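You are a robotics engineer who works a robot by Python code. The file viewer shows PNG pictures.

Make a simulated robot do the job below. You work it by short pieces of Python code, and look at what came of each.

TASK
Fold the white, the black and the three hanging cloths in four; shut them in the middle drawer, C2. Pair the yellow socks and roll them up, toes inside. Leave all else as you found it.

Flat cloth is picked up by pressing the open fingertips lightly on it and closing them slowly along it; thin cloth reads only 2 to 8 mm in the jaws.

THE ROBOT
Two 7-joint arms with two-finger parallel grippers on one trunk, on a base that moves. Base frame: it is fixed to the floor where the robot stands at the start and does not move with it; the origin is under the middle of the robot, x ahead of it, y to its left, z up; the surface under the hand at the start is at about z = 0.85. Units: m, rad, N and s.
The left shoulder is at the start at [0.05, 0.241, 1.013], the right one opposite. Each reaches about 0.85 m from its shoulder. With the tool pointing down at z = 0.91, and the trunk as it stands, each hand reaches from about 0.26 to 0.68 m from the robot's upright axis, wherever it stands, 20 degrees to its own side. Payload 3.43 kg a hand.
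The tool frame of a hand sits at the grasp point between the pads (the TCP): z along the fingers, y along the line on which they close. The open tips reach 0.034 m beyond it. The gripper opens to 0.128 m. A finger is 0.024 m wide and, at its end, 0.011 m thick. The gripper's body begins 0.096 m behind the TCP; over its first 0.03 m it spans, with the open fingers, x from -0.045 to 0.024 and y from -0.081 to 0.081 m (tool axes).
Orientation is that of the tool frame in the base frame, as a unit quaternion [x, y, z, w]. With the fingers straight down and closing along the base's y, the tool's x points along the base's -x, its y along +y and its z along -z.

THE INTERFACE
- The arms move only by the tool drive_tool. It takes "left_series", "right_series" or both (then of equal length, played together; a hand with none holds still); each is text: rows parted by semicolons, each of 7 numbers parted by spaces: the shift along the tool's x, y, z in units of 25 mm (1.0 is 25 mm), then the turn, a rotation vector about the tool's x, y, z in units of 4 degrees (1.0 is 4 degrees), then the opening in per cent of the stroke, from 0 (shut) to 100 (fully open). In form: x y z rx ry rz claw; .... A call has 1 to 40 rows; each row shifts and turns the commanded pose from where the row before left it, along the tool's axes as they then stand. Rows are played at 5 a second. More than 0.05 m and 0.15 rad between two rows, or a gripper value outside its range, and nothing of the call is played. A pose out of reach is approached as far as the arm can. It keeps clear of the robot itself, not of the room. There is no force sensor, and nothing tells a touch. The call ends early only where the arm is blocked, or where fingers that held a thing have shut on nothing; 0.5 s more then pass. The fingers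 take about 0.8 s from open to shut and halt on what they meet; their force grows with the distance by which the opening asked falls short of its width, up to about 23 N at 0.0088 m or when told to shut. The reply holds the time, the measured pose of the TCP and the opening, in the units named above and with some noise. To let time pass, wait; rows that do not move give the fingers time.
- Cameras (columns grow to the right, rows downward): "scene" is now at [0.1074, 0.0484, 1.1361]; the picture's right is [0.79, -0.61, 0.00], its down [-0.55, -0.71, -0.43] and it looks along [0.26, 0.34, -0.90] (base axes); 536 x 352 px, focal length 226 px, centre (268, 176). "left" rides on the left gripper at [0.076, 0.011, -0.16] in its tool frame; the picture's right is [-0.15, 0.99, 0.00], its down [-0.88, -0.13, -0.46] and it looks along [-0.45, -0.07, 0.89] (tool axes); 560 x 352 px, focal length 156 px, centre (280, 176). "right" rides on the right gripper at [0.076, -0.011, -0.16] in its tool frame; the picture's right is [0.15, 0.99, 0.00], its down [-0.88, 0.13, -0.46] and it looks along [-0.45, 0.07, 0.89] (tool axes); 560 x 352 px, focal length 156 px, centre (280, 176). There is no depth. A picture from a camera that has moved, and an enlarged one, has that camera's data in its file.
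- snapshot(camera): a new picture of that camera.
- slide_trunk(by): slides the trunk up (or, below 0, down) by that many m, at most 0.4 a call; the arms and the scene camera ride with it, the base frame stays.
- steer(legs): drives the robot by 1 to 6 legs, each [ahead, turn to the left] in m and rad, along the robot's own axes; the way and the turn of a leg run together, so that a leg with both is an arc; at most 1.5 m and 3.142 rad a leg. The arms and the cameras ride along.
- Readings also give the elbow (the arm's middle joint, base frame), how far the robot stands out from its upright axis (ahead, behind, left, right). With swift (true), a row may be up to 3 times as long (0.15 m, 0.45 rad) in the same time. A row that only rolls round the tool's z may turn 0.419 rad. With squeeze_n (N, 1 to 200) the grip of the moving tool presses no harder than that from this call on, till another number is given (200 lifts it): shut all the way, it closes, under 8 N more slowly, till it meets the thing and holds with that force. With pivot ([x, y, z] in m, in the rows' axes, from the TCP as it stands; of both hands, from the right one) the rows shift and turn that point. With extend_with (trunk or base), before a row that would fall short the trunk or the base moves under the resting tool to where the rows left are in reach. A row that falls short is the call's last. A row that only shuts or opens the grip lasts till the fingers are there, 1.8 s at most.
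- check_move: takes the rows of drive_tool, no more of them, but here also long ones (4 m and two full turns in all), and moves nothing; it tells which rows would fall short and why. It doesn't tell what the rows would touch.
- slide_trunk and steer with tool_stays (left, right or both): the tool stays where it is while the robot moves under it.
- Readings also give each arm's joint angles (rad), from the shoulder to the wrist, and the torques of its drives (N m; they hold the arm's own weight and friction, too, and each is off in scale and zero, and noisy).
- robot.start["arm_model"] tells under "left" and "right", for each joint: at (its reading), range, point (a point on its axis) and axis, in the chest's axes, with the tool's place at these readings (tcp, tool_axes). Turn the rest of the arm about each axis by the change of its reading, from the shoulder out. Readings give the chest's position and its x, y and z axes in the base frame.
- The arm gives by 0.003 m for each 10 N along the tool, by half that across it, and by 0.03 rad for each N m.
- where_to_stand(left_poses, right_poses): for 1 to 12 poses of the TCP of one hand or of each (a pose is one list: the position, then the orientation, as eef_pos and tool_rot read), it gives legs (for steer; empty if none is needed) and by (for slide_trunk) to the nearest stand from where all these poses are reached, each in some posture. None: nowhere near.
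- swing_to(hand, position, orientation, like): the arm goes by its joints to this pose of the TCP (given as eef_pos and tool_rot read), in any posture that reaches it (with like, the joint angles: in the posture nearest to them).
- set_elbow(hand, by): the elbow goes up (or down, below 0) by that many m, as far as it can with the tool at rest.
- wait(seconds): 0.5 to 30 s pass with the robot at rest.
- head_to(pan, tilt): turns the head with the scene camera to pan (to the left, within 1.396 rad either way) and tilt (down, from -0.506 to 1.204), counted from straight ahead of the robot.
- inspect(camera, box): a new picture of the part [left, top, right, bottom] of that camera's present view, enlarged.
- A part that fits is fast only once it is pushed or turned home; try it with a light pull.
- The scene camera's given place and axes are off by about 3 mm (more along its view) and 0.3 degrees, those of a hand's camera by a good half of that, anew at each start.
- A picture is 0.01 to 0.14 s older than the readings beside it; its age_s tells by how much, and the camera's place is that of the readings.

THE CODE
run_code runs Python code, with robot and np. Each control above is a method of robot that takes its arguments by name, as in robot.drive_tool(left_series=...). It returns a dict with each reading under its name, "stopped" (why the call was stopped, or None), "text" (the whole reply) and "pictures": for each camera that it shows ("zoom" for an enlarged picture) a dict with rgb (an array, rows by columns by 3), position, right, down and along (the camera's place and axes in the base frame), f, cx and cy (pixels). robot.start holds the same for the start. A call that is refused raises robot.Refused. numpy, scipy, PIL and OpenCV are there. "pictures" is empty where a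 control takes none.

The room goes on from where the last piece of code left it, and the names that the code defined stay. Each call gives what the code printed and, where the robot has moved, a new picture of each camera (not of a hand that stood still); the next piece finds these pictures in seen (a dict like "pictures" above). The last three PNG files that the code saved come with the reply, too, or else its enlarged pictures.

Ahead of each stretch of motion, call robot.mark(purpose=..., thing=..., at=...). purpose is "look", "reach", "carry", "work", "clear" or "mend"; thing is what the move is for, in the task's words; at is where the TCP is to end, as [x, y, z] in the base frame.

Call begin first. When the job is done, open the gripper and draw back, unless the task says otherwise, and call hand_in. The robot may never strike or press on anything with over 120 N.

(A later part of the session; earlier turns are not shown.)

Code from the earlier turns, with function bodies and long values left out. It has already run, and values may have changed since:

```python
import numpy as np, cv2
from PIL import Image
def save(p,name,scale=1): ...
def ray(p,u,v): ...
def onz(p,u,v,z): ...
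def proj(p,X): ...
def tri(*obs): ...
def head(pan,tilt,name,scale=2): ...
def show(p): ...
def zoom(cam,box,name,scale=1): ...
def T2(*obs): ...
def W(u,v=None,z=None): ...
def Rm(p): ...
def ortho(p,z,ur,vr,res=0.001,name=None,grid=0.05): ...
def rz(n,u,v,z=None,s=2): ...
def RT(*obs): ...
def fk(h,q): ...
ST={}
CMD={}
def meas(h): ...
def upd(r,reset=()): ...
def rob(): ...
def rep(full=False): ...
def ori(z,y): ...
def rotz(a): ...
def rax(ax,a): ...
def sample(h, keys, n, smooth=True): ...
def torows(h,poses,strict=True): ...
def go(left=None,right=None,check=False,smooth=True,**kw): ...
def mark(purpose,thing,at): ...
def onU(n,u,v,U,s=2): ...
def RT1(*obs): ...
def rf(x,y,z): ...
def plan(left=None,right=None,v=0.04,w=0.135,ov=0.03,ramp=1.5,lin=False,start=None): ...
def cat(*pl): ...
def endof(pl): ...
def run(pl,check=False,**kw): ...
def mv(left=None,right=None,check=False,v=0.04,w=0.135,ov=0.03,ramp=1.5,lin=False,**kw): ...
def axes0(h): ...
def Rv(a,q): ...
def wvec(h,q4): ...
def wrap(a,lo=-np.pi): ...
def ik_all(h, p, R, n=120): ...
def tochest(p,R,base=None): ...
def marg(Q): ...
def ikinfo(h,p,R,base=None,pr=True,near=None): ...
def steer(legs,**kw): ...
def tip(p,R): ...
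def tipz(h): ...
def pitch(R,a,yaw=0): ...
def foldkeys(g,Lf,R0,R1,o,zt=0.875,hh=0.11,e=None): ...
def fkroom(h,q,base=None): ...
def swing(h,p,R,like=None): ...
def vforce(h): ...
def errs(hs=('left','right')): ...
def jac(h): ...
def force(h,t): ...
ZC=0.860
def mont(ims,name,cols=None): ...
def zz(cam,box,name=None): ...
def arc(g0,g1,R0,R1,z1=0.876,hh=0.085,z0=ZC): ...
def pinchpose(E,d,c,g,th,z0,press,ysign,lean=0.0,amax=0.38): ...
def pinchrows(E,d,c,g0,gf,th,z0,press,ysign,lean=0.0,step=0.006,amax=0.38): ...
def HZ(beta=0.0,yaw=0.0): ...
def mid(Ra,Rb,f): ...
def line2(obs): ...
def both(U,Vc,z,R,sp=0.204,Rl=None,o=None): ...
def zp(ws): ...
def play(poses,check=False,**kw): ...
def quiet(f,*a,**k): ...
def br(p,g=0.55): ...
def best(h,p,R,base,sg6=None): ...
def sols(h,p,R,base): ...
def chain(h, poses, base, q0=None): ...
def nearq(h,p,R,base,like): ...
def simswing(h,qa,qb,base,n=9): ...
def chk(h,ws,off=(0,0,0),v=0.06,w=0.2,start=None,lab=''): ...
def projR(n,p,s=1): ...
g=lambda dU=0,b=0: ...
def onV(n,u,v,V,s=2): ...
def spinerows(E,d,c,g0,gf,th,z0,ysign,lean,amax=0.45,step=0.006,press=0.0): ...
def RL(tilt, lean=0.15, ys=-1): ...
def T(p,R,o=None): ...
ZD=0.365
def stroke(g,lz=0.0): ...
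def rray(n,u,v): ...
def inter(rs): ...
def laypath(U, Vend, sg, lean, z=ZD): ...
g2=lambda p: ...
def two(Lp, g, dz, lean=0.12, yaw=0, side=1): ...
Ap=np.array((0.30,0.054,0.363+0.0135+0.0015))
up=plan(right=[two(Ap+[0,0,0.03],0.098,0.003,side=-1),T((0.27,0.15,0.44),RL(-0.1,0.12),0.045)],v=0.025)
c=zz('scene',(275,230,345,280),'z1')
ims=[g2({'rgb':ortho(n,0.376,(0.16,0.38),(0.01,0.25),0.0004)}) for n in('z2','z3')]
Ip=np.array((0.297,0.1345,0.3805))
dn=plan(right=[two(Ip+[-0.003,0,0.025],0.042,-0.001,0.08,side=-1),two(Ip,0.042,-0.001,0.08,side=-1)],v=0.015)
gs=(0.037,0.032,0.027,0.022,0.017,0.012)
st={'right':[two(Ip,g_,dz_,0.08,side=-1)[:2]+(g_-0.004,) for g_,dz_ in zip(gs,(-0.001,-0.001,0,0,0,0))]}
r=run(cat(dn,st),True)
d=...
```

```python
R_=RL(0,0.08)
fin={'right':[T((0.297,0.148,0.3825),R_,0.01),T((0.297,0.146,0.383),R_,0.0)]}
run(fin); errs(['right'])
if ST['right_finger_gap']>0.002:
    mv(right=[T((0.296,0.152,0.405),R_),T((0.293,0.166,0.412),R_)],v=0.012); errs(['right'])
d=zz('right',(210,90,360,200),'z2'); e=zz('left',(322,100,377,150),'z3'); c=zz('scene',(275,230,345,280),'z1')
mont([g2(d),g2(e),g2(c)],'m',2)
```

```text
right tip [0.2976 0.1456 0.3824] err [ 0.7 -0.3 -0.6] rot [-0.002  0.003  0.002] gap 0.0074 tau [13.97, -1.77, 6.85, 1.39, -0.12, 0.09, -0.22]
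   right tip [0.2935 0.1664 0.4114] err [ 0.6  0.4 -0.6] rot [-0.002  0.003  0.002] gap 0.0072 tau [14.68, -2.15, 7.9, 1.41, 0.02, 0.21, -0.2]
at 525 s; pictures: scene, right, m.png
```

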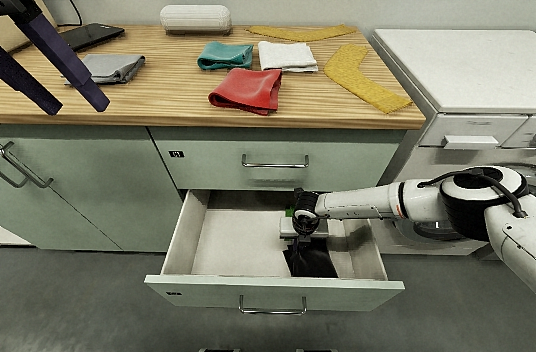

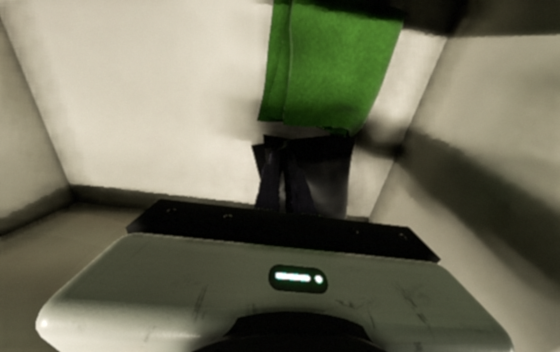

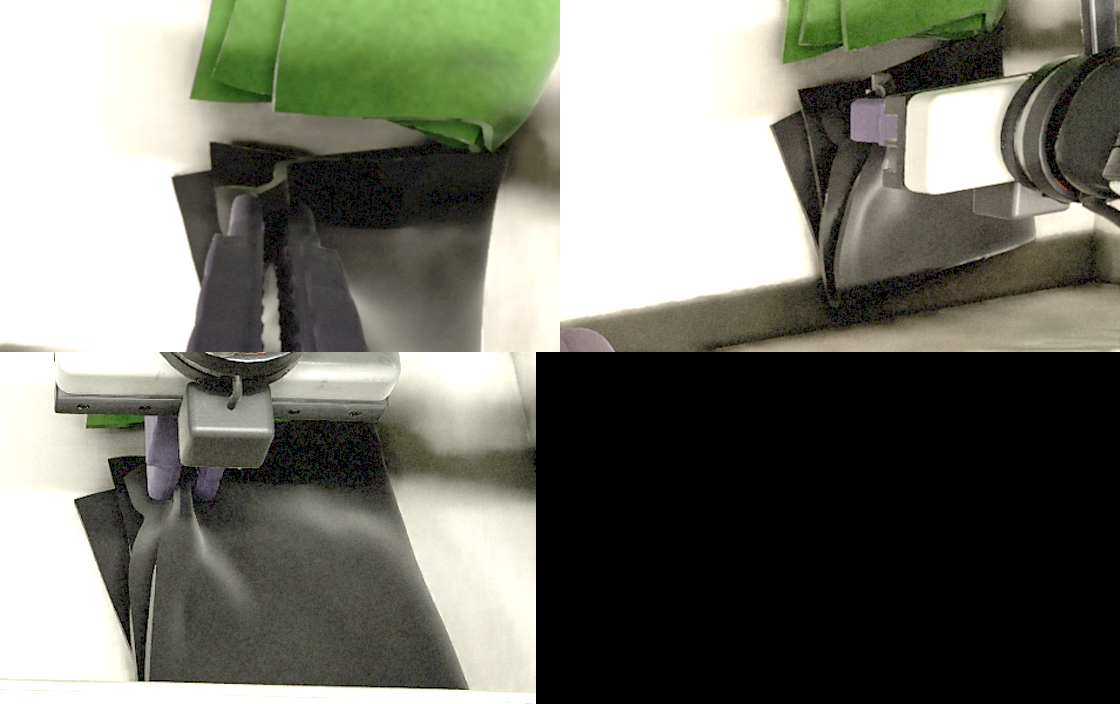

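```python
dn=plan(right=[T((0.291,0.169,0.386),R_,0.0)],v=0.01)
rl=plan(right=[T((0.291,0.189,0.390),R_,0.046)],start=endof(dn),v=0.007,ov=0.012,ramp=0)
up=plan(right=[T((0.285,0.185,0.42),R_,0.046),T((0.255,0.13,0.50),RL(0,0.15),0.046)],start=endof(rl),v=0.025)
run(cat(dn,rl,up))
d=zz('right',(200,50,370,190),'z2'); e=zz('left',(322,100,377,150),'z3')
ims=[g2({'rgb':ortho(n,0.376,(0.16,0.38),(0.01,0.25),0.0004)}) for n in('z2','z3')]; mont(ims,'m',2)
```

```text
at 529 s; pictures: scene, right, m.png
```

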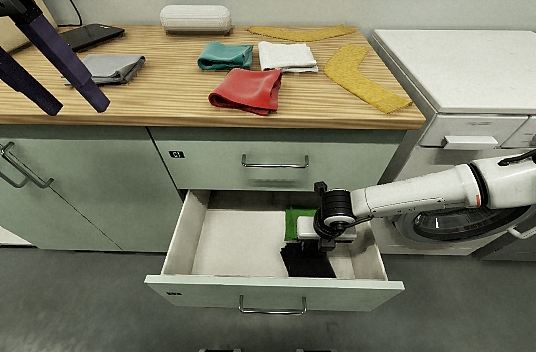

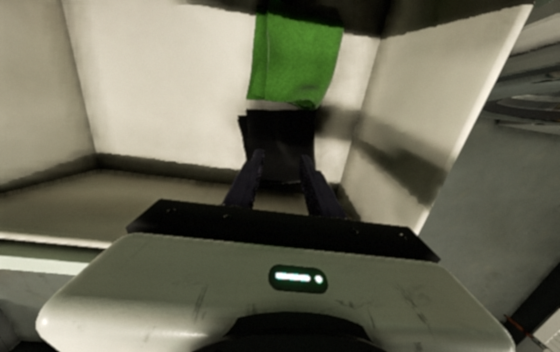

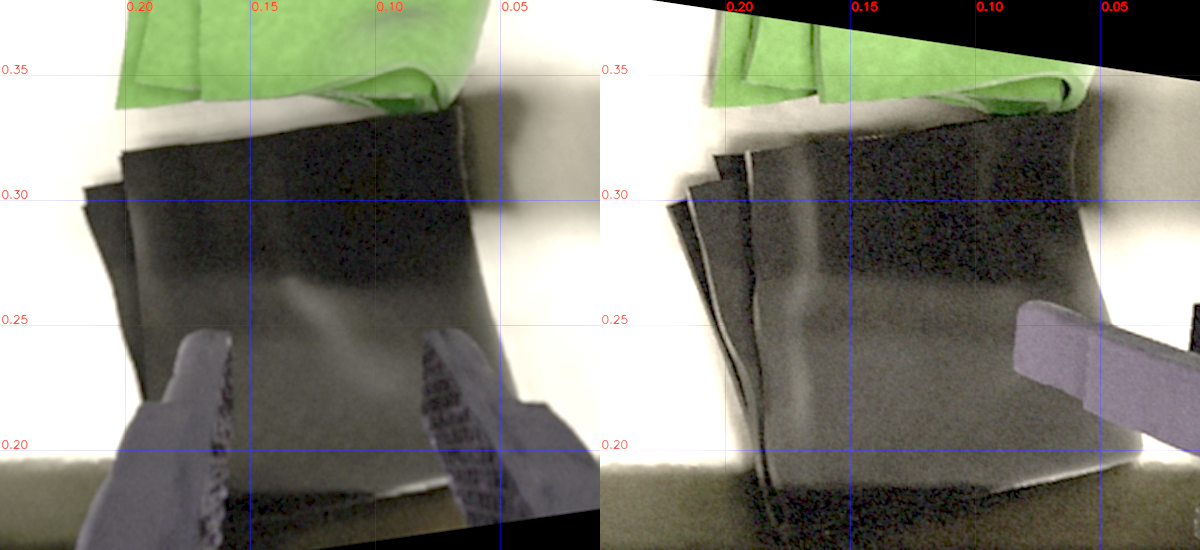

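```python
Rr_=rotz(-0.16)@RL(0,0.45)
pl=plan(left=[T((0.36,0.44,0.96),mid(CMD['left'][1],Rr_,0.6),0.075),T((0.44,0.317,0.925),Rr_,0.078)],
        right=[T((0.225,0.04,0.72),RL(0,0.12),0.046),T((0.22,-0.08,0.95),RL(0,0.1),0.046)],v=0.045)
r=run(pl,True)
if 'every row' in r['text']:
    mark('reach','red cloth',(0.435,0.317,0.91)); run(pl); rep()
    d=zz('left',(170,40,390,220),'z2'); ortho('z2',ZC+0.016,(0.34,0.60),(0.19,0.45),0.0005,'o1')
    c=zz('scene',(275,200,335,250),'z1'); Image.fromarray(br(c)).resize((1072,704),Image.BICUBIC).save('a.png')
```

```text
13 rows: every row is in reach
t 532.2 stopped None robot(U,V,hd) [-0.1739  0.2509  0.024 ] chest z 0.9877 out [0.64, 0.28, 0.38, 0.58]
  left p [0.424  0.3194 0.9554] err mm [-1.4  0.1 -0.2] rot err [-0.001  0.004 -0.002] gap 0.078 elbow [0.151 0.57  1.088]
     q [1.902, 0.291, -1.494, 1.271, 1.504, -1.517, -2.337] tau [12.89, 1.15, 6.11, -1.41, -0.52, 0.4, -0.02]
  right p [ 0.2179 -0.0807  0.9834] err mm [ 1.3 -0.7 -0.4] rot err [0.003 0.    0.003] gap 0.0462 elbow [-0.009 -0.26   1.088]
     q [2.354, 1.145, -1.756, 1.838, -1.173, 1.915, 0.759] tau [9.01, -8.72, 8.45, -1.38, -0.07, 0.0, -0.19]
at 532 s; pictures: scene, right, left, o1.png, a.png
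```

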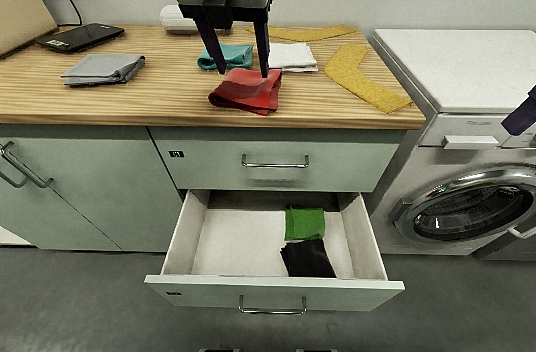

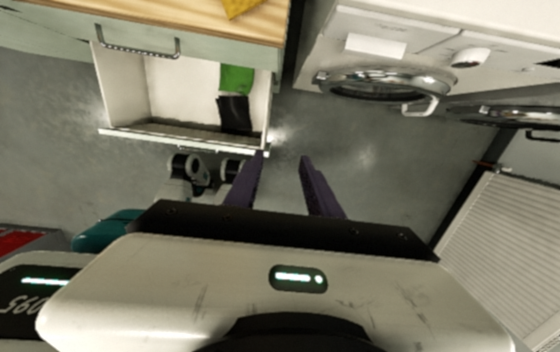

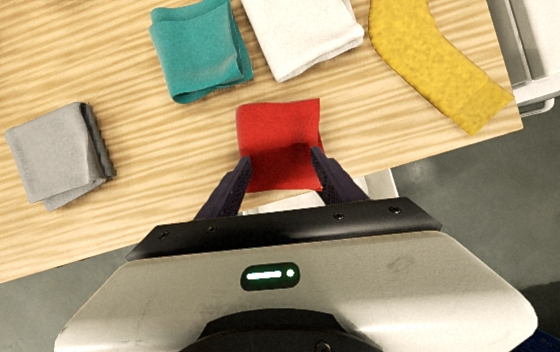

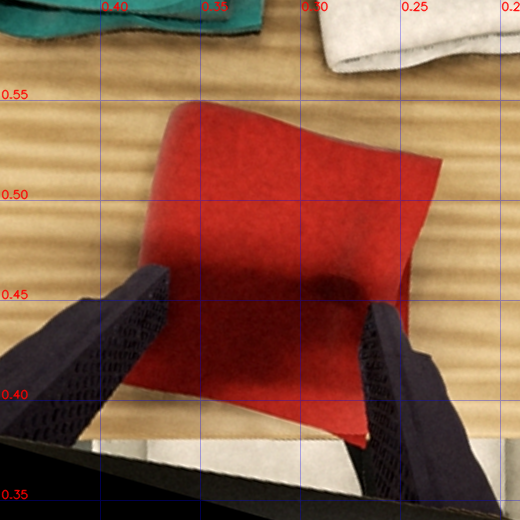

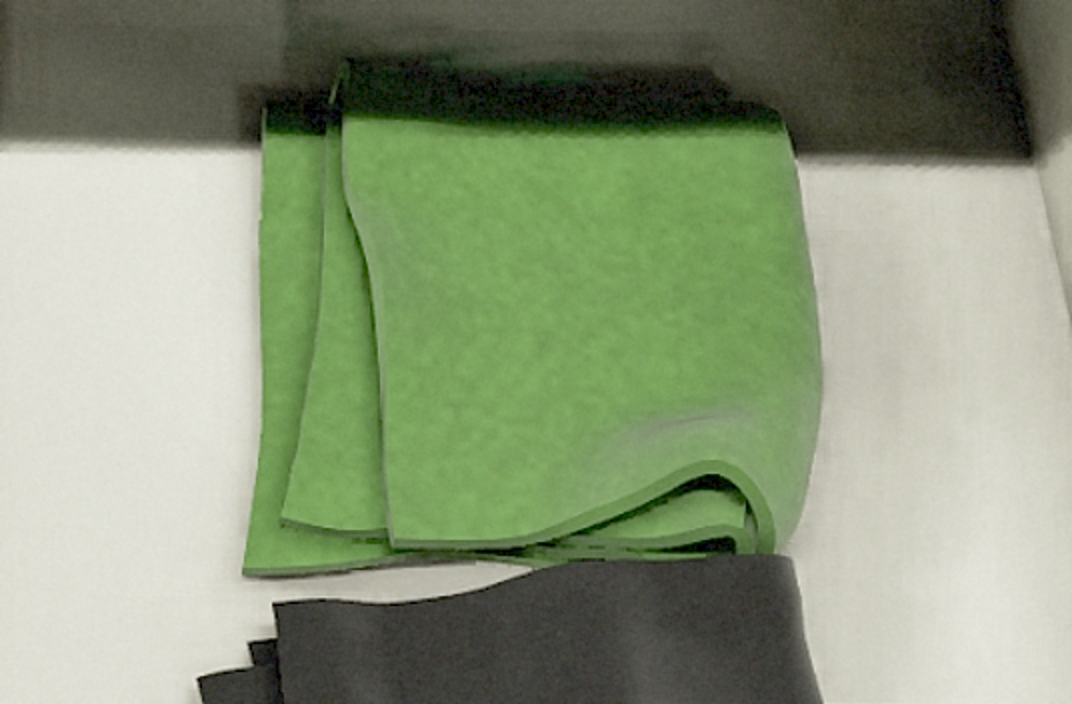

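```python
def ridge(h,c,R,g0,gf=0.024,step=0.006,rise=0.0):
    n=int(np.ceil((g0-gf)/step)); gs=np.linspace(g0,gf,n+1)[1:]
    return {h:[T(np.array(c)+[0,0,rise*(i+1)/n],R,g_) for i,g_ in enumerate(gs)]}
Rr_=rotz(-0.17)@RL(0,0.45); cR=np.array((0.455,0.315,ZC+0.0145+0.0052))
dn=plan(left=[T(cR,Rr_,0.074)],v=0.015)
rg=ridge('left',cR,Rr_,0.074,0.03,rise=0.001)
r=run(cat(dn,rg),True)
if 'every row' in r['text']:
    run(dn); errs(['left']); a=zz('scene',(195,50,305,125))
    run(rg); errs(['left']); b=zz('scene',(195,50,305,125)); d=zz('left',(200,80,360,200))
    mont([a['rgb'],b['rgb'],d['rgb']],'m',2)
```

```text
13 rows: every row is in reach
   left tip [0.4526 0.3148 0.8808] err [-2.3 -0.1  1.2] rot [-0.001  0.004  0.   ] gap 0.072 tau [11.17, 0.83, 5.17, -0.96, -0.45, 0.55, 0.0]
   left tip [0.4528 0.3151 0.8808] err [-2.3  0.3 -0. ] rot [-0.005 -0.004 -0.002] gap 0.03 tau [11.47, 0.76, 5.18, -0.87, -0.22, 0.24, -0.02]
at 536 s; pictures: scene, left, m.png
```

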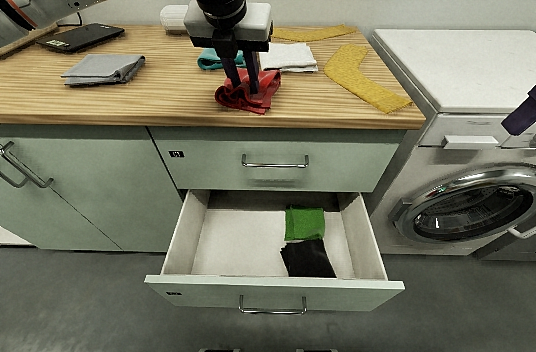

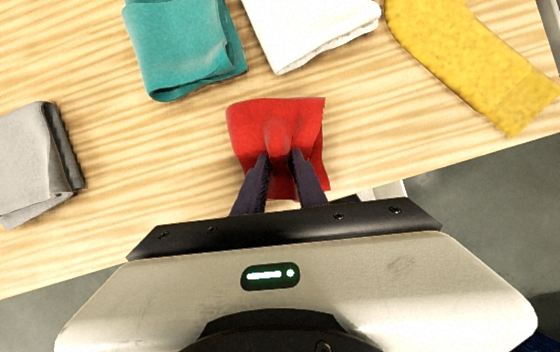

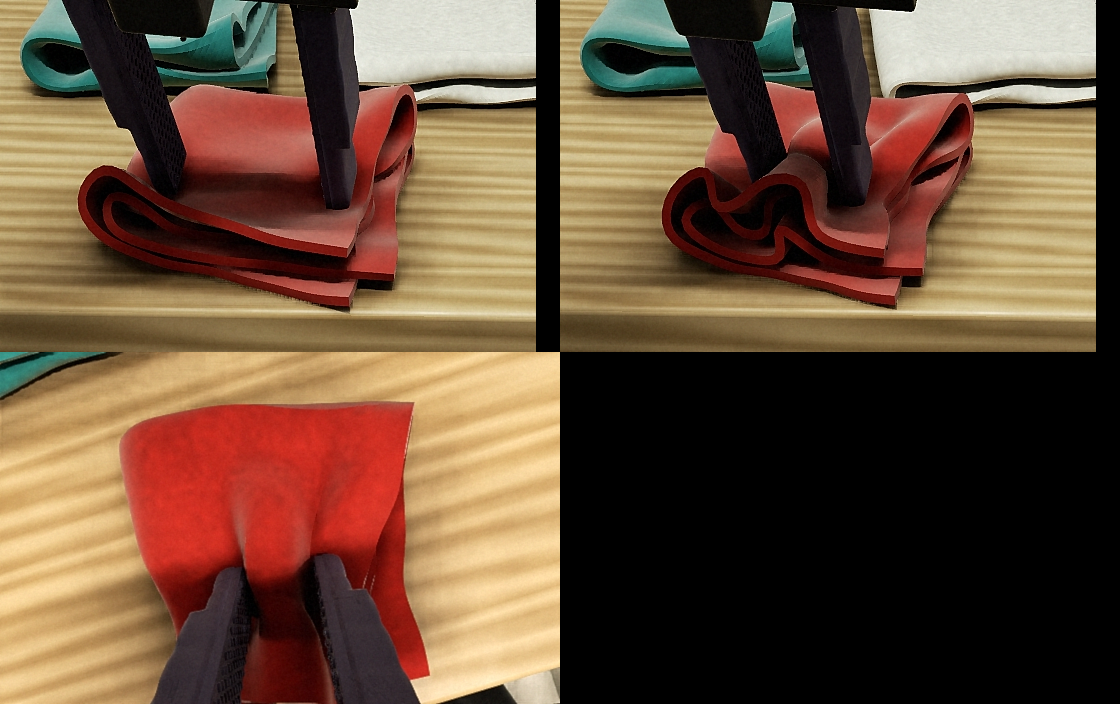

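```python
op={'left':[T(cR,Rr_,g_) for g_ in (0.038,0.046,0.054,0.062,0.068,0.073,0.073)]}
Rr2=rotz(0.02)@RL(0,0.4)
dr=plan(left=[T(cR+[-0.058,0,-0.0005],Rr2,0.073)],start=endof(op),v=0.012)
up=plan(left=[T(cR+[-0.058,0.003,0.04],Rr2,0.073),T((0.33,0.47,0.97),RL(0,0.25),0.06),T((0.26,0.58,0.98),RL(0,0.15),0.045)],start=endof(dr),v=0.04)
r=run(cat(op,dr,up),True)
if 'every row' in r['text']:
    mark('work','red cloth: slide to the counter edge',tip(cR+[-0.058,0,0],Rr2)); run(cat(op,dr)); errs(['left'])
    a=zz('scene',(195,65,305,140)); d=zz('left',(200,80,360,200)); mont([a['rgb'],d['rgb']],'m',2)
```

```text
25 rows: every row is in reach
   left tip [0.3965 0.3154 0.8797] err [-0.6  0.5  0.5] rot [-0.003 -0.004 -0.002] gap 0.073 tau [10.88, 0.05, 5.56, -1.45, 0.16, -0.02, -0.07]
at 541 s; pictures: scene, left, m.png
```

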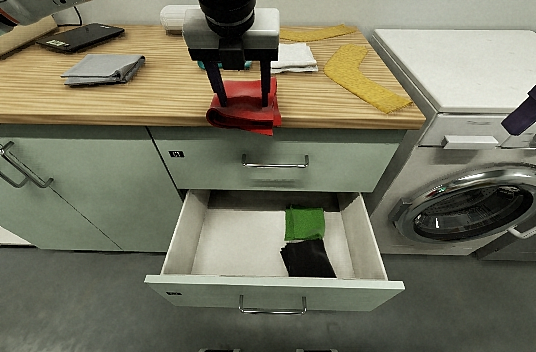

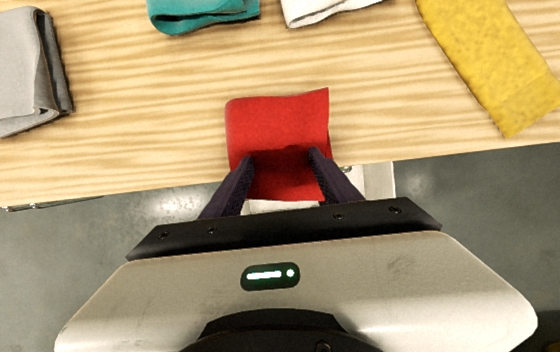

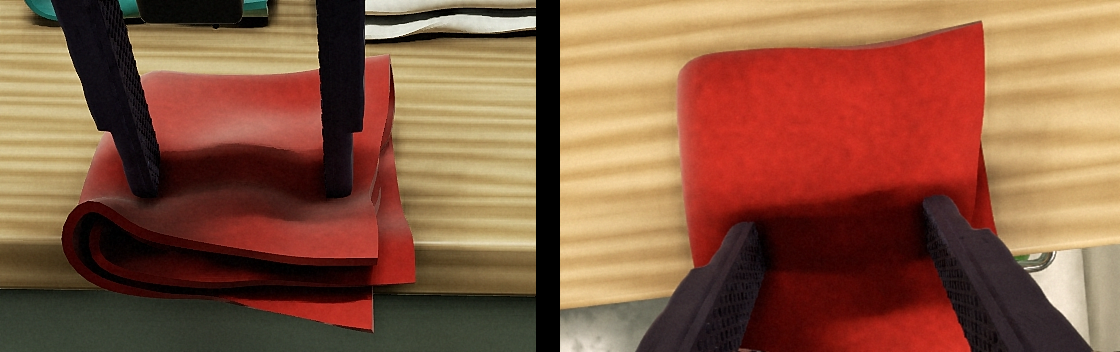

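```python
def G(yaw,pit): return rotz(yaw-np.pi/2)@RL(np.pi/2-pit,0)
R0=CMD['right'][1]
for yaw,pit in ((0.25,0.25),(0.4,0.3),(0.3,0.45)):
    Gr=G(yaw,pit); gt=np.array((0.364,0.30,0.862))
    ws=[T((0.25,0.08,0.91),mid(R0,Gr,0.5)),T(gt-0.08*Gr[:,2],Gr),T(gt,Gr),T(gt+[-0.01,0,0.08],mid(Gr,RL(0.4,0.15),0.15)),T((0.27,0.28,0.95),mid(Gr,RL(0.4,0.15),0.5)),T((0.24,0.33,0.75),mid(Gr,RL(0.4,0.15),0.9))]+laypath(0.262,0.29,1,0.15)
    chk('right',[(p,R) for p,R,o in ws],lab=str((yaw,pit)),v=0.045,w=0.14)
    ikinfo('right',tip(gt,Gr),Gr)
print(ST['right_joint angles'])
```

```text
(0.25, 0.25) 36 right hand would fall short: row 8, 9, 10, 11, 12, 13 (row 8: joint 4 at its end (1 is at the shoulder); short by 0.019 m and 0.07 rad; another posture of the arm reaches [0.235 0.122 0.924]
right [0.332 0.292 0.87 ] d=0.326 margin 0.23 [ 0.31 -0.17 -0.76  2.15  2.62  1.3   1.97] elbow [ 0.16 -0.17 -0.28] n 39
right [0.332 0.292 0.87 ] d=0.326 margin 0.51 [ 0.66  0.12 -1.01  2.15 -0.35 -1.5  -0.74] elbow [ 0.25 -0.26 -0.24] n 61
(0.4, 0.3) 35 right hand would fall short: row 9, 10, 11, 12 (row 9: joint 4 at its end (1 is at the shoulder); short by 0.037 m and 0.14 rad; another posture of the arm reaches the la [0.243 0.169 0.917]
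right [0.334 0.287 0.872] d=0.312 margin 0.05 [ 2.38 -0.06 -2.45  2.2  -2.82  1.1  -2.08] elbow [ 0.27 -0.21  0.21] n 19
right [0.334 0.287 0.872] d=0.312 margin 0.67 [ 1.74  0.4  -1.89  2.2   0.22 -1.33  0.24] elbow [ 0.34 -0.34  0.04] n 62
(0.3, 0.45) 34 every row is in reach 
right [0.335 0.291 0.877] d=0.331 margin 0.37 [ 2.22  0.13 -2.17  2.13 -2.49  1.14 -2.55] elbow [ 0.3  -0.27  0.18] n 36
right [0.335 0.291 0.877] d=0.331 margin 0.66 [ 1.89  0.29 -1.88  2.13  0.56 -1.35  0.27] elbow [ 0.34 -0.31  0.09] n 62
[2.354, 1.143, -1.756, 1.838, -1.173, 1.915, 0.759]
at 541 s; pictures: scene
```

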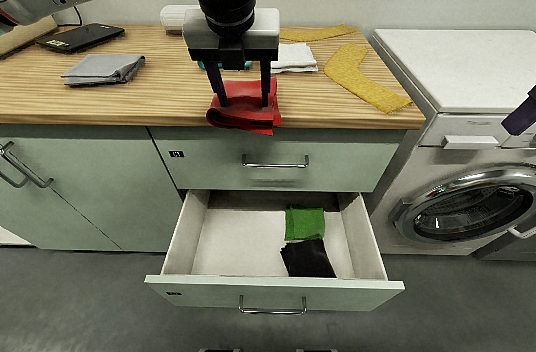

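```python
Gr=G(0.25,0.35); gt=np.array((0.362,0.30,0.855))
upw=[T(cR+[-0.058,0.003,0.04],Rr2,0.073),T((0.35,0.45,0.97),RL(0,0.25),0.06),T((0.30,0.55,0.98),RL(0,0.2),0.05),T((0.26,0.60,0.98),RL(0,0.15),0.045)]
rw=[T((0.225,-0.06,0.945),mid(R0,Gr,0.05),0.05),T((0.26,0.10,0.89),mid(R0,Gr,0.3),0.06),T((0.28,0.24,0.86),mid(R0,Gr,0.7),0.075),T((0.292,0.283,0.858),Gr,0.085)]
pl=plan(left=upw,right=rw,v=0.045)
r=run(pl,True)
if 'every row' in r['text']:
    mark('reach','red cloth',tip(gt,Gr)); run(pl); rep()
    a=zz('scene',(195,75,305,150),'z1'); d=zz('right',(190,60,390,220),'z2'); e=zz('left',(330,0,470,110),'z3'); mont([a['rgb'],d['rgb'],e['rgb']],'m',2)
```

```text
15 rows: right hand would fall short: row 14 (row 14: joint 5, 7 at its end (1 is at the shoulder); short by 0.006 m and 0.07 rad; another posture of the arm reaches the last pose; with extend_with the robot looks for a place from which the rows are in reach)
at 541 s; pictures: scene
```

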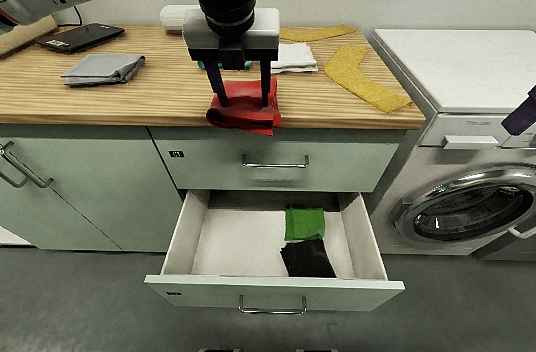

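```python
for yaw,pit in ((0.25,0.5),(0.4,0.45),(0.55,0.4),(0.3,0.6),(0.45,0.55)):
    Gr=G(yaw,pit); gt=np.array((0.364,0.298,0.86)); h_=np.array([np.cos(yaw),np.sin(yaw),0])
    ws=[T((0.225,-0.06,0.945),mid(R0,Gr,0.05)),T((0.26,0.10,0.89),mid(R0,Gr,0.3)),T((0.28,0.22,0.86),mid(R0,Gr,0.7)),T(gt-0.075*h_,Gr),T(gt-[0,0,0.015],Gr),T(gt+[-0.01,0,0.08],mid(Gr,RL(0.4,0.15),0.15)),T((0.27,0.28,0.95),mid(Gr,RL(0.4,0.15),0.5)),T((0.24,0.33,0.75),mid(Gr,RL(0.4,0.15),0.9))]+laypath(0.262,0.29,1,0.15)
    chk('right',[(p,R) for p,R,o in ws],lab=str((yaw,pit)),v=0.05,w=0.14)
    print('    ',best('right',tip(gt,Gr),Gr,None,1))
```

```text
(0.25, 0.5) 34 every row is in reach 
     d=0.34 m=0.41 n=37 q=[ 2.2  0.1 -2.1  2.1 -2.4  1.1 -2.6] el=[ 0.3  -0.26  0.18]
(0.4, 0.45) 33 every row is in reach 
     d=0.32 m=0.26 n=31 q=[ 2.2  0.2 -2.2  2.2 -2.6  1.  -2.6] el=[ 0.3  -0.29  0.17]
(0.55, 0.4) 32 every row is in reach 
     d=0.31 m=0.08 n=22 q=[ 1.4  0.6 -1.5  2.2 -2.8  1.2  2.9] el=[ 0.32 -0.39 -0.04]
(0.3, 0.6) 33 every row is in reach 
     d=0.35 m=0.35 n=38 q=[ 2.4  0.1 -2.2  2.1 -2.2  0.9 -2.7] el=[ 0.28 -0.26  0.21]
(0.45, 0.55) 32 every row is in reach 
     d=0.33 m=0.31 n=37 q=[ 2.3  0.2 -2.3  2.1 -2.5  0.8 -2.7] el=[ 0.28 -0.29  0.2 ]
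at 541 s; pictures: scene
```

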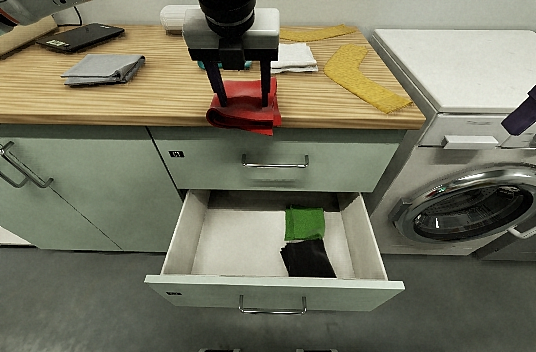

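```python
Gr=G(0.25,0.48); gt=np.array((0.364,0.298,0.85))
rw=[T((0.225,-0.06,0.945),mid(R0,Gr,0.05),0.05),T((0.26,0.10,0.89),mid(R0,Gr,0.3),0.06),T((0.28,0.22,0.858),mid(R0,Gr,0.7),0.075),T((0.295,0.281,0.85),Gr,0.09)]
pl=plan(left=upw,right=rw,v=0.045)
r=run(pl,True)
if 'every row' in r['text']:
    mark('reach','red cloth',tip(gt,Gr)); run(pl); rep()
    a=zz('scene',(195,75,305,150),'z1'); d=zz('right',(190,60,390,220),'z2'); e=zz('left',(330,0,470,110),'z3'); mont([a['rgb'],d['rgb'],e['rgb']],'m',2)
```

```text
15 rows: every row is in reach
t 544.2 stopped None robot(U,V,hd) [-0.1739  0.2509  0.024 ] chest z 0.9882 out [0.51, 0.28, 0.56, 0.37]
  left p [0.2543 0.6006 1.0136] err mm [-0.6  0.6 -0. ] rot err [-0.006 -0.005 -0.001] gap 0.0454 elbow [0.004 0.751 1.096]
     q [2.224, 1.021, -1.599, 1.623, 1.873, -1.943, -2.508] tau [7.78, -4.69, 5.53, -1.73, -0.25, 0.24, -0.06]
  right p [0.2669 0.2727 0.8655] err mm [ 1.1 -0.8 -0.2] rot err [ 0.     0.001 -0.   ] gap 0.0882 elbow [ 0.172 -0.051  0.905]
     q [1.281, 0.284, -1.408, 2.318, -2.859, 1.854, 3.007] tau [11.72, -1.99, 8.58, 3.33, -1.03, -0.01, -0.19]
at 544 s; pictures: scene, right, left, m.png
```

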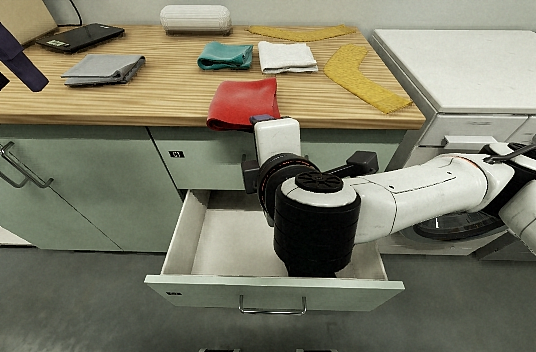

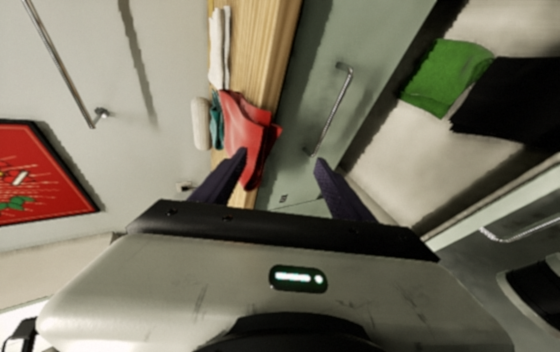

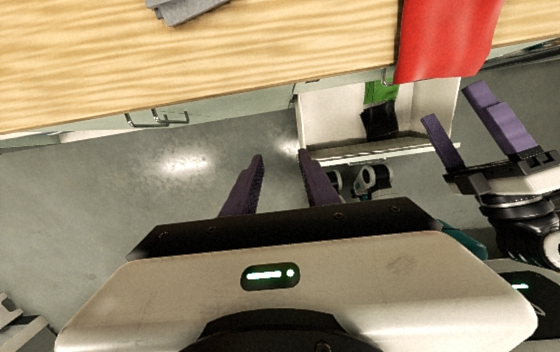

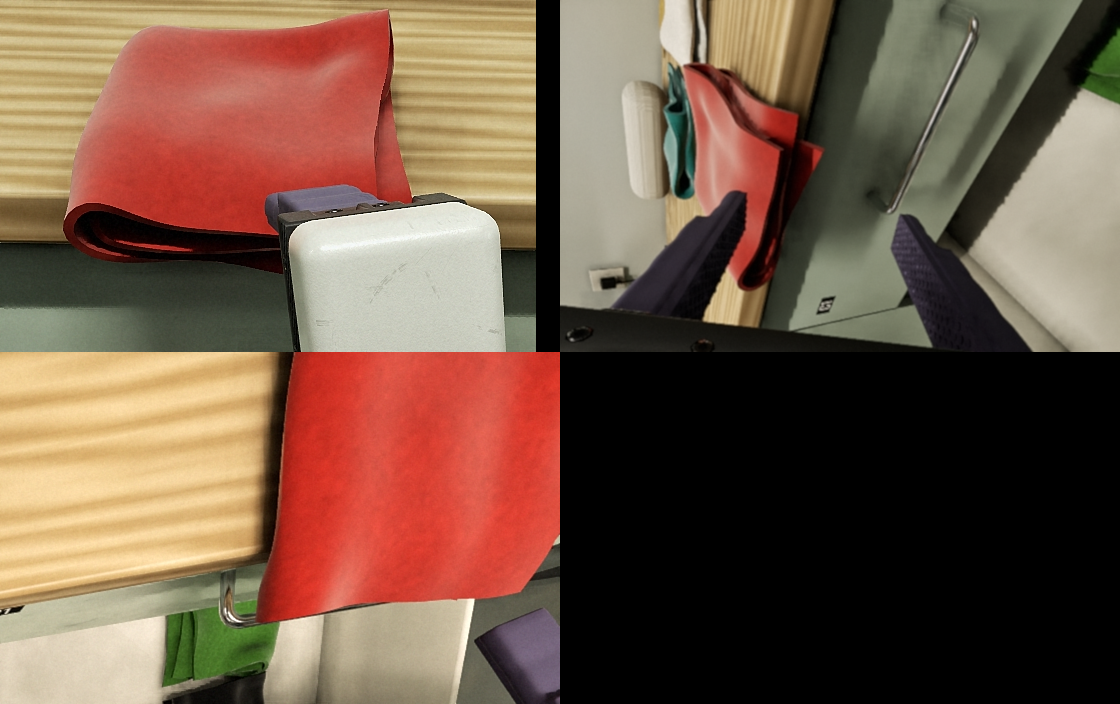

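```python
X1=RT1(('z2',222,150,1),('z3',523,243,1)); print('L1',X1)
print('L4',[np.round(onV('z2',263,150,V,1),3) for V in (0.262,0.27)],'L2',np.round(onV('z2',237,113,0.25,1),3))
gt=np.array((0.366,0.30,0.848))
ap=plan(right=[T(gt,Gr,0.085)],v=0.018)
def closeup(gt,R,g0,gf,z_low0,z_low1,Ulow,n=7):
    # lower fingertip stays at U=Ulow and rises from z_low0 to z_low1
    out=[]
    for f in np.linspace(0,1,n+1)[1:]:
        g_=g0+(gf-g0)*f; low=np.array([Ulow,gt[1],z_low0+(z_low1-z_low0)*f]); out.append(T(low-R[:,1]*g_/2,R,g_))
    return out
low0=gt+Gr[:,1]*0.085/2; print(Gr[:,1],low0)
cl={'right':closeup(gt,Gr,0.085,0.02,low0[2],0.855,0.362)}
lf=plan(right=[T((0.36,0.30,0.93),mid(Gr,RL(0.4,0.15),0.15)),T((0.30,0.29,0.99),mid(Gr,RL(0.4,0.15),0.45)),T((0.245,0.30,0.90),mid(Gr,RL(0.4,0.15),0.8)),T((0.245,0.35,0.70),RL(0.4,0.17))]+laypath(0.262,0.29,1,0.15),start=endof(cl),v=0.04)
run(cat(ap,cl,lf),True)
```

```text
L1 (array([0.3341, 0.2508, 0.8659]), array([0.0023, 0.0023]))
L4 [array([0.356, 0.262, 0.822]), array([0.373, 0.27 , 0.812])] L2 [0.389 0.25  0.832]
[-0.4474 -0.1142 -0.887 ] [0.347  0.2951 0.8103]
39 rows: every row is in reach
at 544 s; pictures: scene
```

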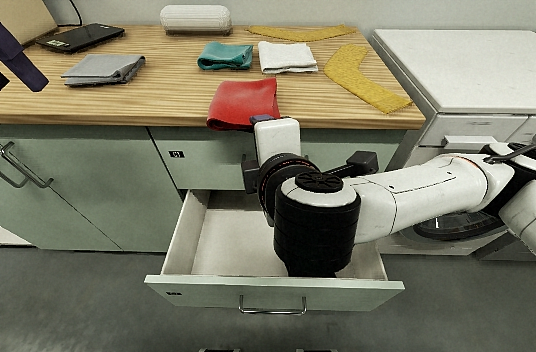

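```python
gt=np.array((0.372,0.298,0.848)); low0=gt+Gr[:,1]*0.085/2
ap=plan(right=[T(gt,Gr,0.085)],v=0.018)
c_=closeup(gt,Gr,0.085,0.02,low0[2],0.858,0.364,6); cl={'right':c_+[(c_[-1][0],Gr,0.0)]}
r=run(cat(ap,cl),True)
if 'every row' in r['text']:
    run(cat(ap,cl)); errs(['right'])
    a=zz('scene',(195,75,305,150),'z1'); d=zz('right',(200,70,380,210),'z2'); e=zz('left',(370,0,510,110),'z3'); mont([a['rgb'],d['rgb'],e['rgb']],'m',2)
```

```text
13 rows: every row is in reach
   right tip [0.3702 0.2982 0.8673] err [ 1.7 -0.8  0.3] rot [ 0.002 -0.002 -0.003] gap 0.0164 tau [12.28, -2.45, 8.51, 2.12, -0.19, 0.15, -0.14]
at 548 s; pictures: scene, right, m.png
```

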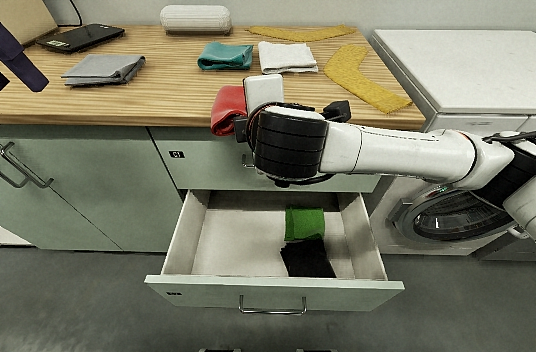

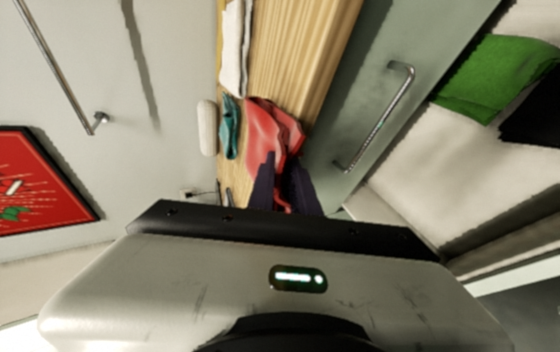

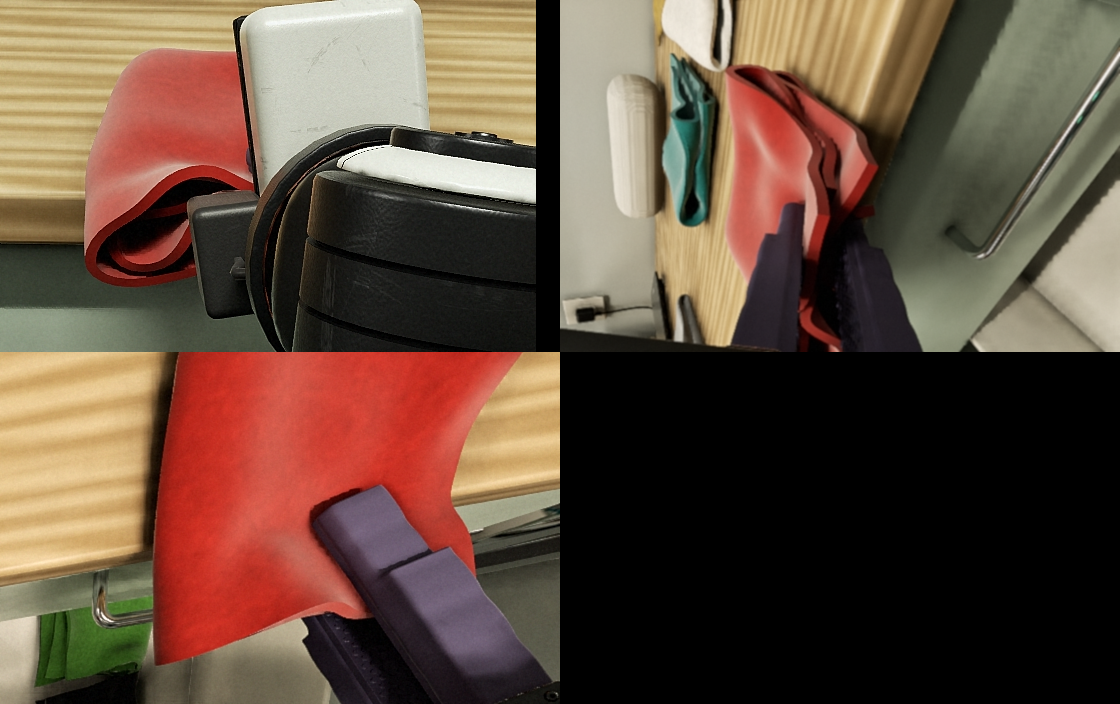

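```python
Re=RL(0.45,0.15)
lf=plan(right=[T((0.368,0.30,0.92),mid(Gr,Re,0.12)),T((0.33,0.295,0.975),mid(Gr,Re,0.4)),T((0.265,0.30,0.93),mid(Gr,Re,0.75)),T((0.258,0.35,0.72),RL(0.42,0.17)),T((0.275,0.415,0.52),Re)],v=0.033)
r=run(lf,True)
if 'every row' in r['text']:
    mark('carry','red cloth into drawer C2',(0.28,0.29,0.42)); run(lf); rep()
    a=zz('scene',(170,195,300,290),'z1'); d=zz('right',(180,60,400,220),'z2'); e=zz('left',(290,70,420,170),'z3'); mont([br(a),br(d),br(e)],'m',2)
```

```text
23 rows: every row is in reach
t 553.2 stopped None robot(U,V,hd) [-0.1739  0.2509  0.024 ] chest z 0.9878 out [0.53, 0.28, 0.56, 0.3]
  left p [0.2545 0.6008 1.0132] err mm [-0.5  0.8 -0.4] rot err [-0.004 -0.005  0.001] gap 0.0454 elbow [0.003 0.75  1.096]
     q [2.227, 1.021, -1.602, 1.623, 1.873, -1.943, -2.508] tau [7.9, -4.75, 5.48, -2.08, -0.18, 0.25, -0.04]
  right p [0.2711 0.3998 0.5493] err mm [ 0.6 -0.5 -1. ] rot err [0.001 0.003 0.   ] gap 0.0124 elbow [0.137 0.02  0.816]
     q [0.979, 0.052, -1.518, 1.272, -2.14, 0.948, 1.237] tau [13.69, -5.28, 8.81, 5.46, -0.03, -0.63, -0.39]
at 553 s; pictures: scene, right, m.png
```

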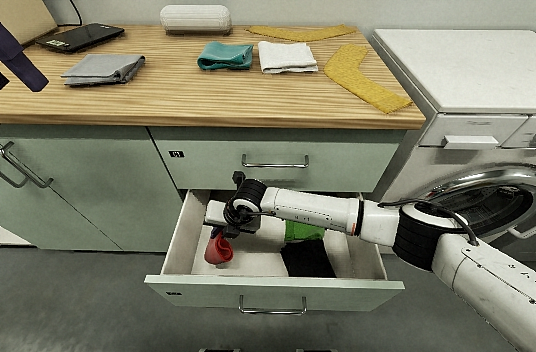

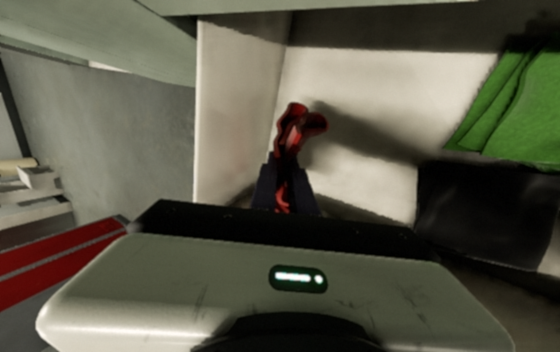

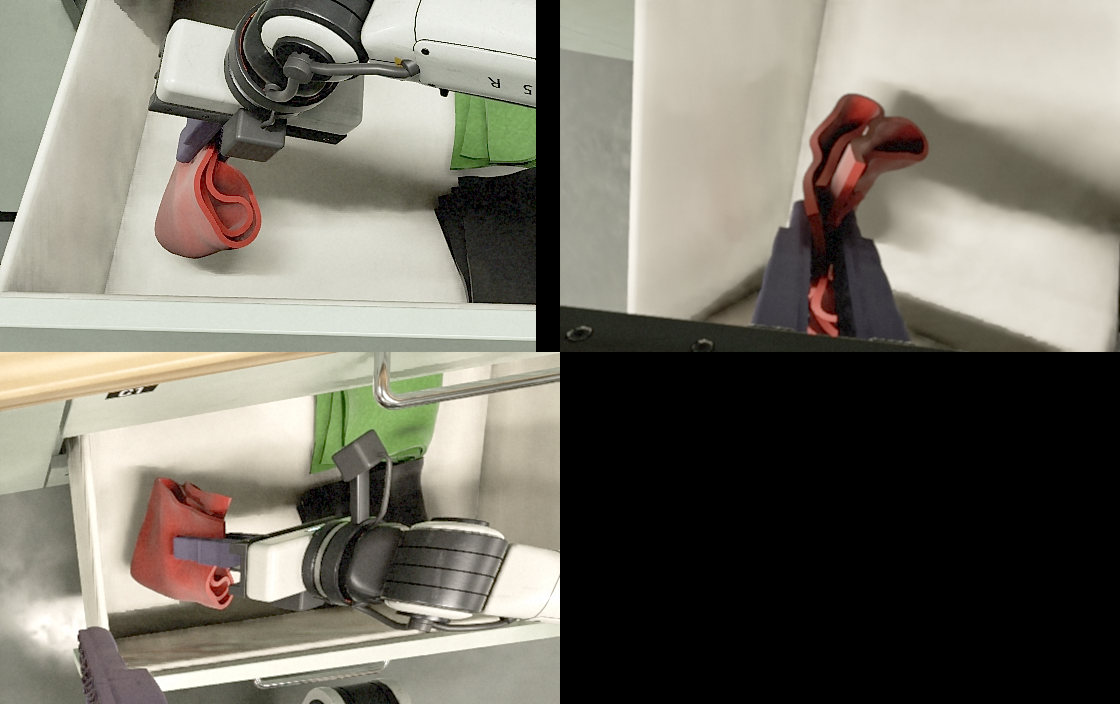

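```python
ly=plan(right=[T((0.273,0.405,ZD+0.115),RL(0.48,0.15)),T((0.271,0.36,ZD+0.085),RL(0.52,0.15)),T((0.27,0.315,ZD+0.05),RL(0.56,0.15)),T((0.27,0.29,ZD+0.022),RL(0.6,0.15))],v=0.012)
r=run(ly,True)
if 'every row' in r['text']:
    run(ly); errs(['right'])
    a=zz('scene',(205,220,295,285),'z1'); d=zz('right',(180,70,380,210),'z2'); e=zz('left',(295,90,385,160),'z3'); mont([br(a),br(d),br(e)],'m',2)
```

```text
18 rows: every row is in reach
   right tip [0.2706 0.2898 0.3868] err [ 0.6 -0.2 -0.2] rot [0.002 0.001 0.001] gap 0.0124 tau [11.65, -1.57, 7.19, 4.48, 0.19, -0.26, -0.34]
at 557 s; pictures: scene, right, m.png
```

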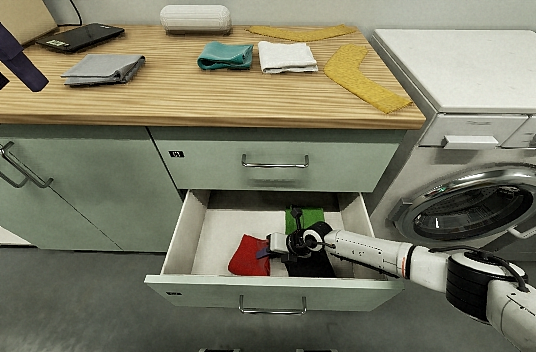

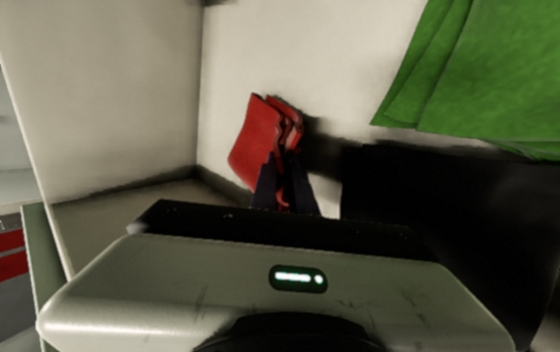

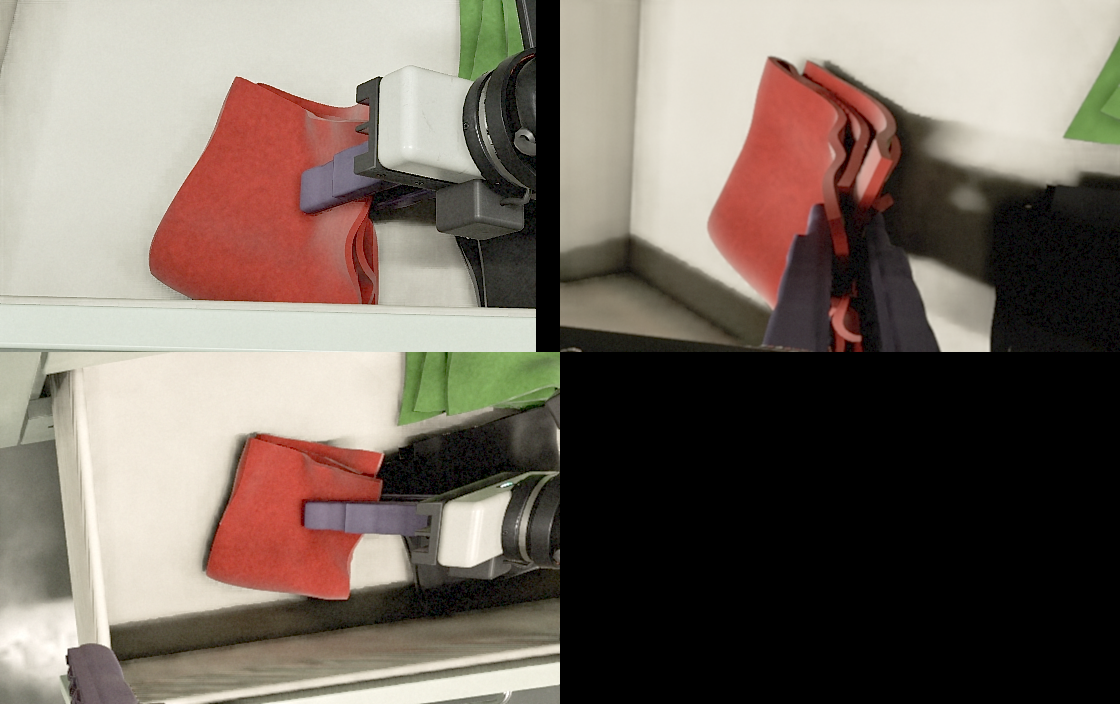

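```python
rl=plan(right=[T((0.27,0.262,ZD+0.032),RL(0.15,0.15),0.066)],v=0.008,ov=0.012,w=0.1,ramp=0)
up=plan(right=[T((0.268,0.262,ZD+0.09),RL(0.12,0.15),0.066)],start=endof(rl),v=0.03)
r=run(cat(rl,up),True)
if 'every row' in r['text']:
    mark('clear','red cloth',(0.265,0.26,0.49)); run(cat(rl,up)); errs(['right'])
    d=zz('right',(160,70,350,210),'z2'); e=zz('left',(305,95,385,160),'z3')
    ims=[br({'rgb':ortho(n,0.378,(0.15,0.40),(0.19,0.45),0.00045)}) for n in('z2','z3')]; mont(ims,'m',2)
```

```text
10 rows: every row is in reach
   right tip [0.2682 0.2621 0.4542] err [ 0.3  0.1 -0.8] rot [-0.002  0.004 -0.001] gap 0.0664 tau [13.87, -3.9, 8.83, 4.27, -0.06, 0.09, -0.19]
at 560 s; pictures: scene, right, m.png
```

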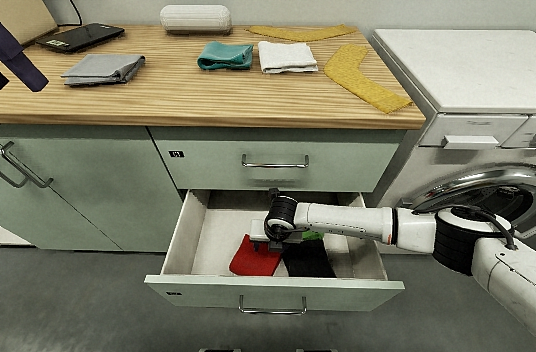

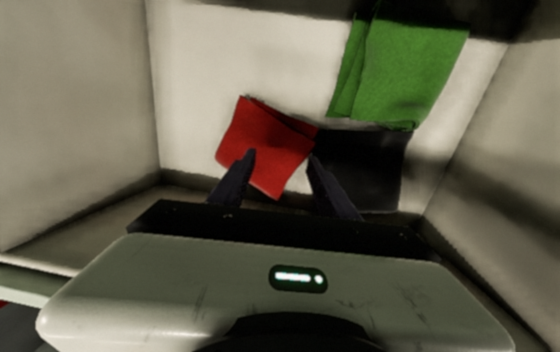

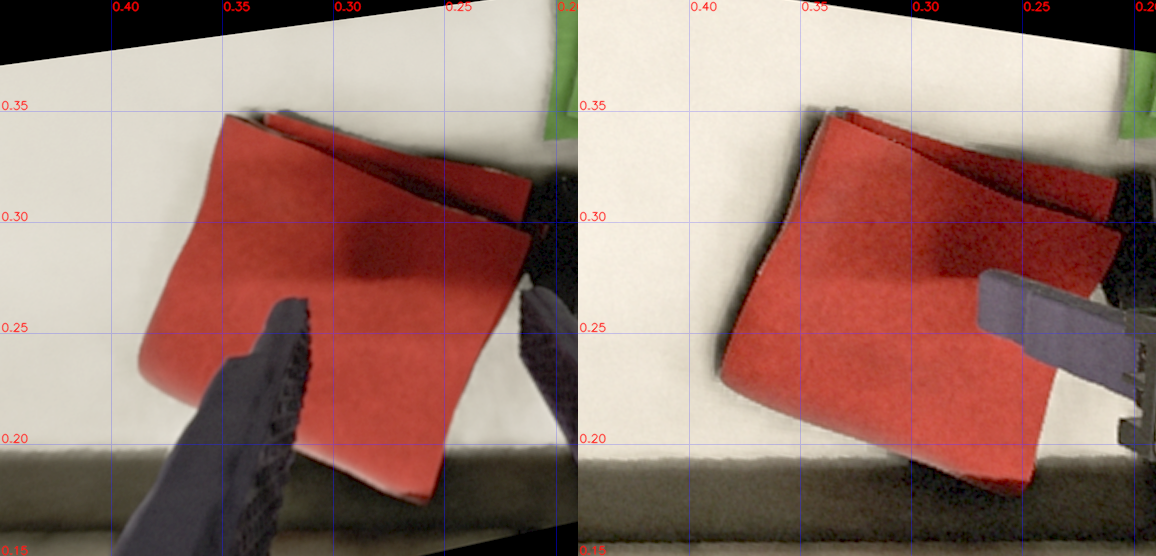

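```python
def YL(yaw,lean): return rotz(yaw)@RL(0,lean)
out=[T((0.25,0.18,0.62),RL(0.05,0.2)),T((0.24,0.12,0.86),RL(0,0.3))]
for nm,c,yaw,ln in (('teal',(0.625,0.385),0.5,1.15),('teal',(0.615,0.38),0.6,1.1),('white',(0.615,0.22),0.2,0.9)):
    ws=out+[T((0.42,0.22,0.94),YL(yaw*0.7,ln*0.7)),T((c[0]-0.02,c[1]-0.01,0.925),YL(yaw,ln)),T((c[0],c[1],0.885),YL(yaw,ln)),T((0.52,0.30,0.88),YL(yaw-0.3,0.6)),T((0.46,0.30,0.877),YL(yaw-1.0,0.25)),T((0.41,0.31,0.876),YL(yaw-1.57,0.0))]
    chk('right',[(p,R) for p,R,o in ws],lab=nm,v=0.05,w=0.14)
ws=[T((0.235,0.48,0.75),RL(0,0.1)),T((0.24,0.33,0.50),YL(-0.33,0.1)),T((0.24,0.305,0.38),YL(-0.33,0.1)),T((0.26,0.39,0.38),YL(-0.1,0.2)),T((0.39,0.43,0.385),YL(0,0.5))]
chk('left',[(p,R) for p,R,o in ws],lab='left slide',v=0.05,w=0.14)
```

```text
teal 34 right hand would fall short: row 28, 29, 30, 31, 32, 33, 34 (row 28: the arm would meet the robot's body; short by 0.005 m and 0.087 rad; no clear posture reaches the las [0.465 0.302 0.91 ]
teal 33 right hand would fall short: row 28, 29, 30, 31, 32, 33 (row 28: the arm would meet the robot's body; short by 0.008 m and 0.14 rad; no clear posture reaches the last pos [0.457 0.302 0.91 ]
white 31 right hand would fall short: row 23, 24, 25, 26, 27, 28 (row 23: the arm would meet the robot's body; short by 0.006 m and 0.087 rad; no clear posture reaches the last po [0.479 0.304 0.909]
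left slide 19 left hand would fall short: row 14 (row 14: the arm would meet the other arm; short by 0.047 m and 0.0 rad; another posture of the arm reaches the last pose; with extend_ [0.237 0.306 0.416]
at 560 s; pictures: scene
```

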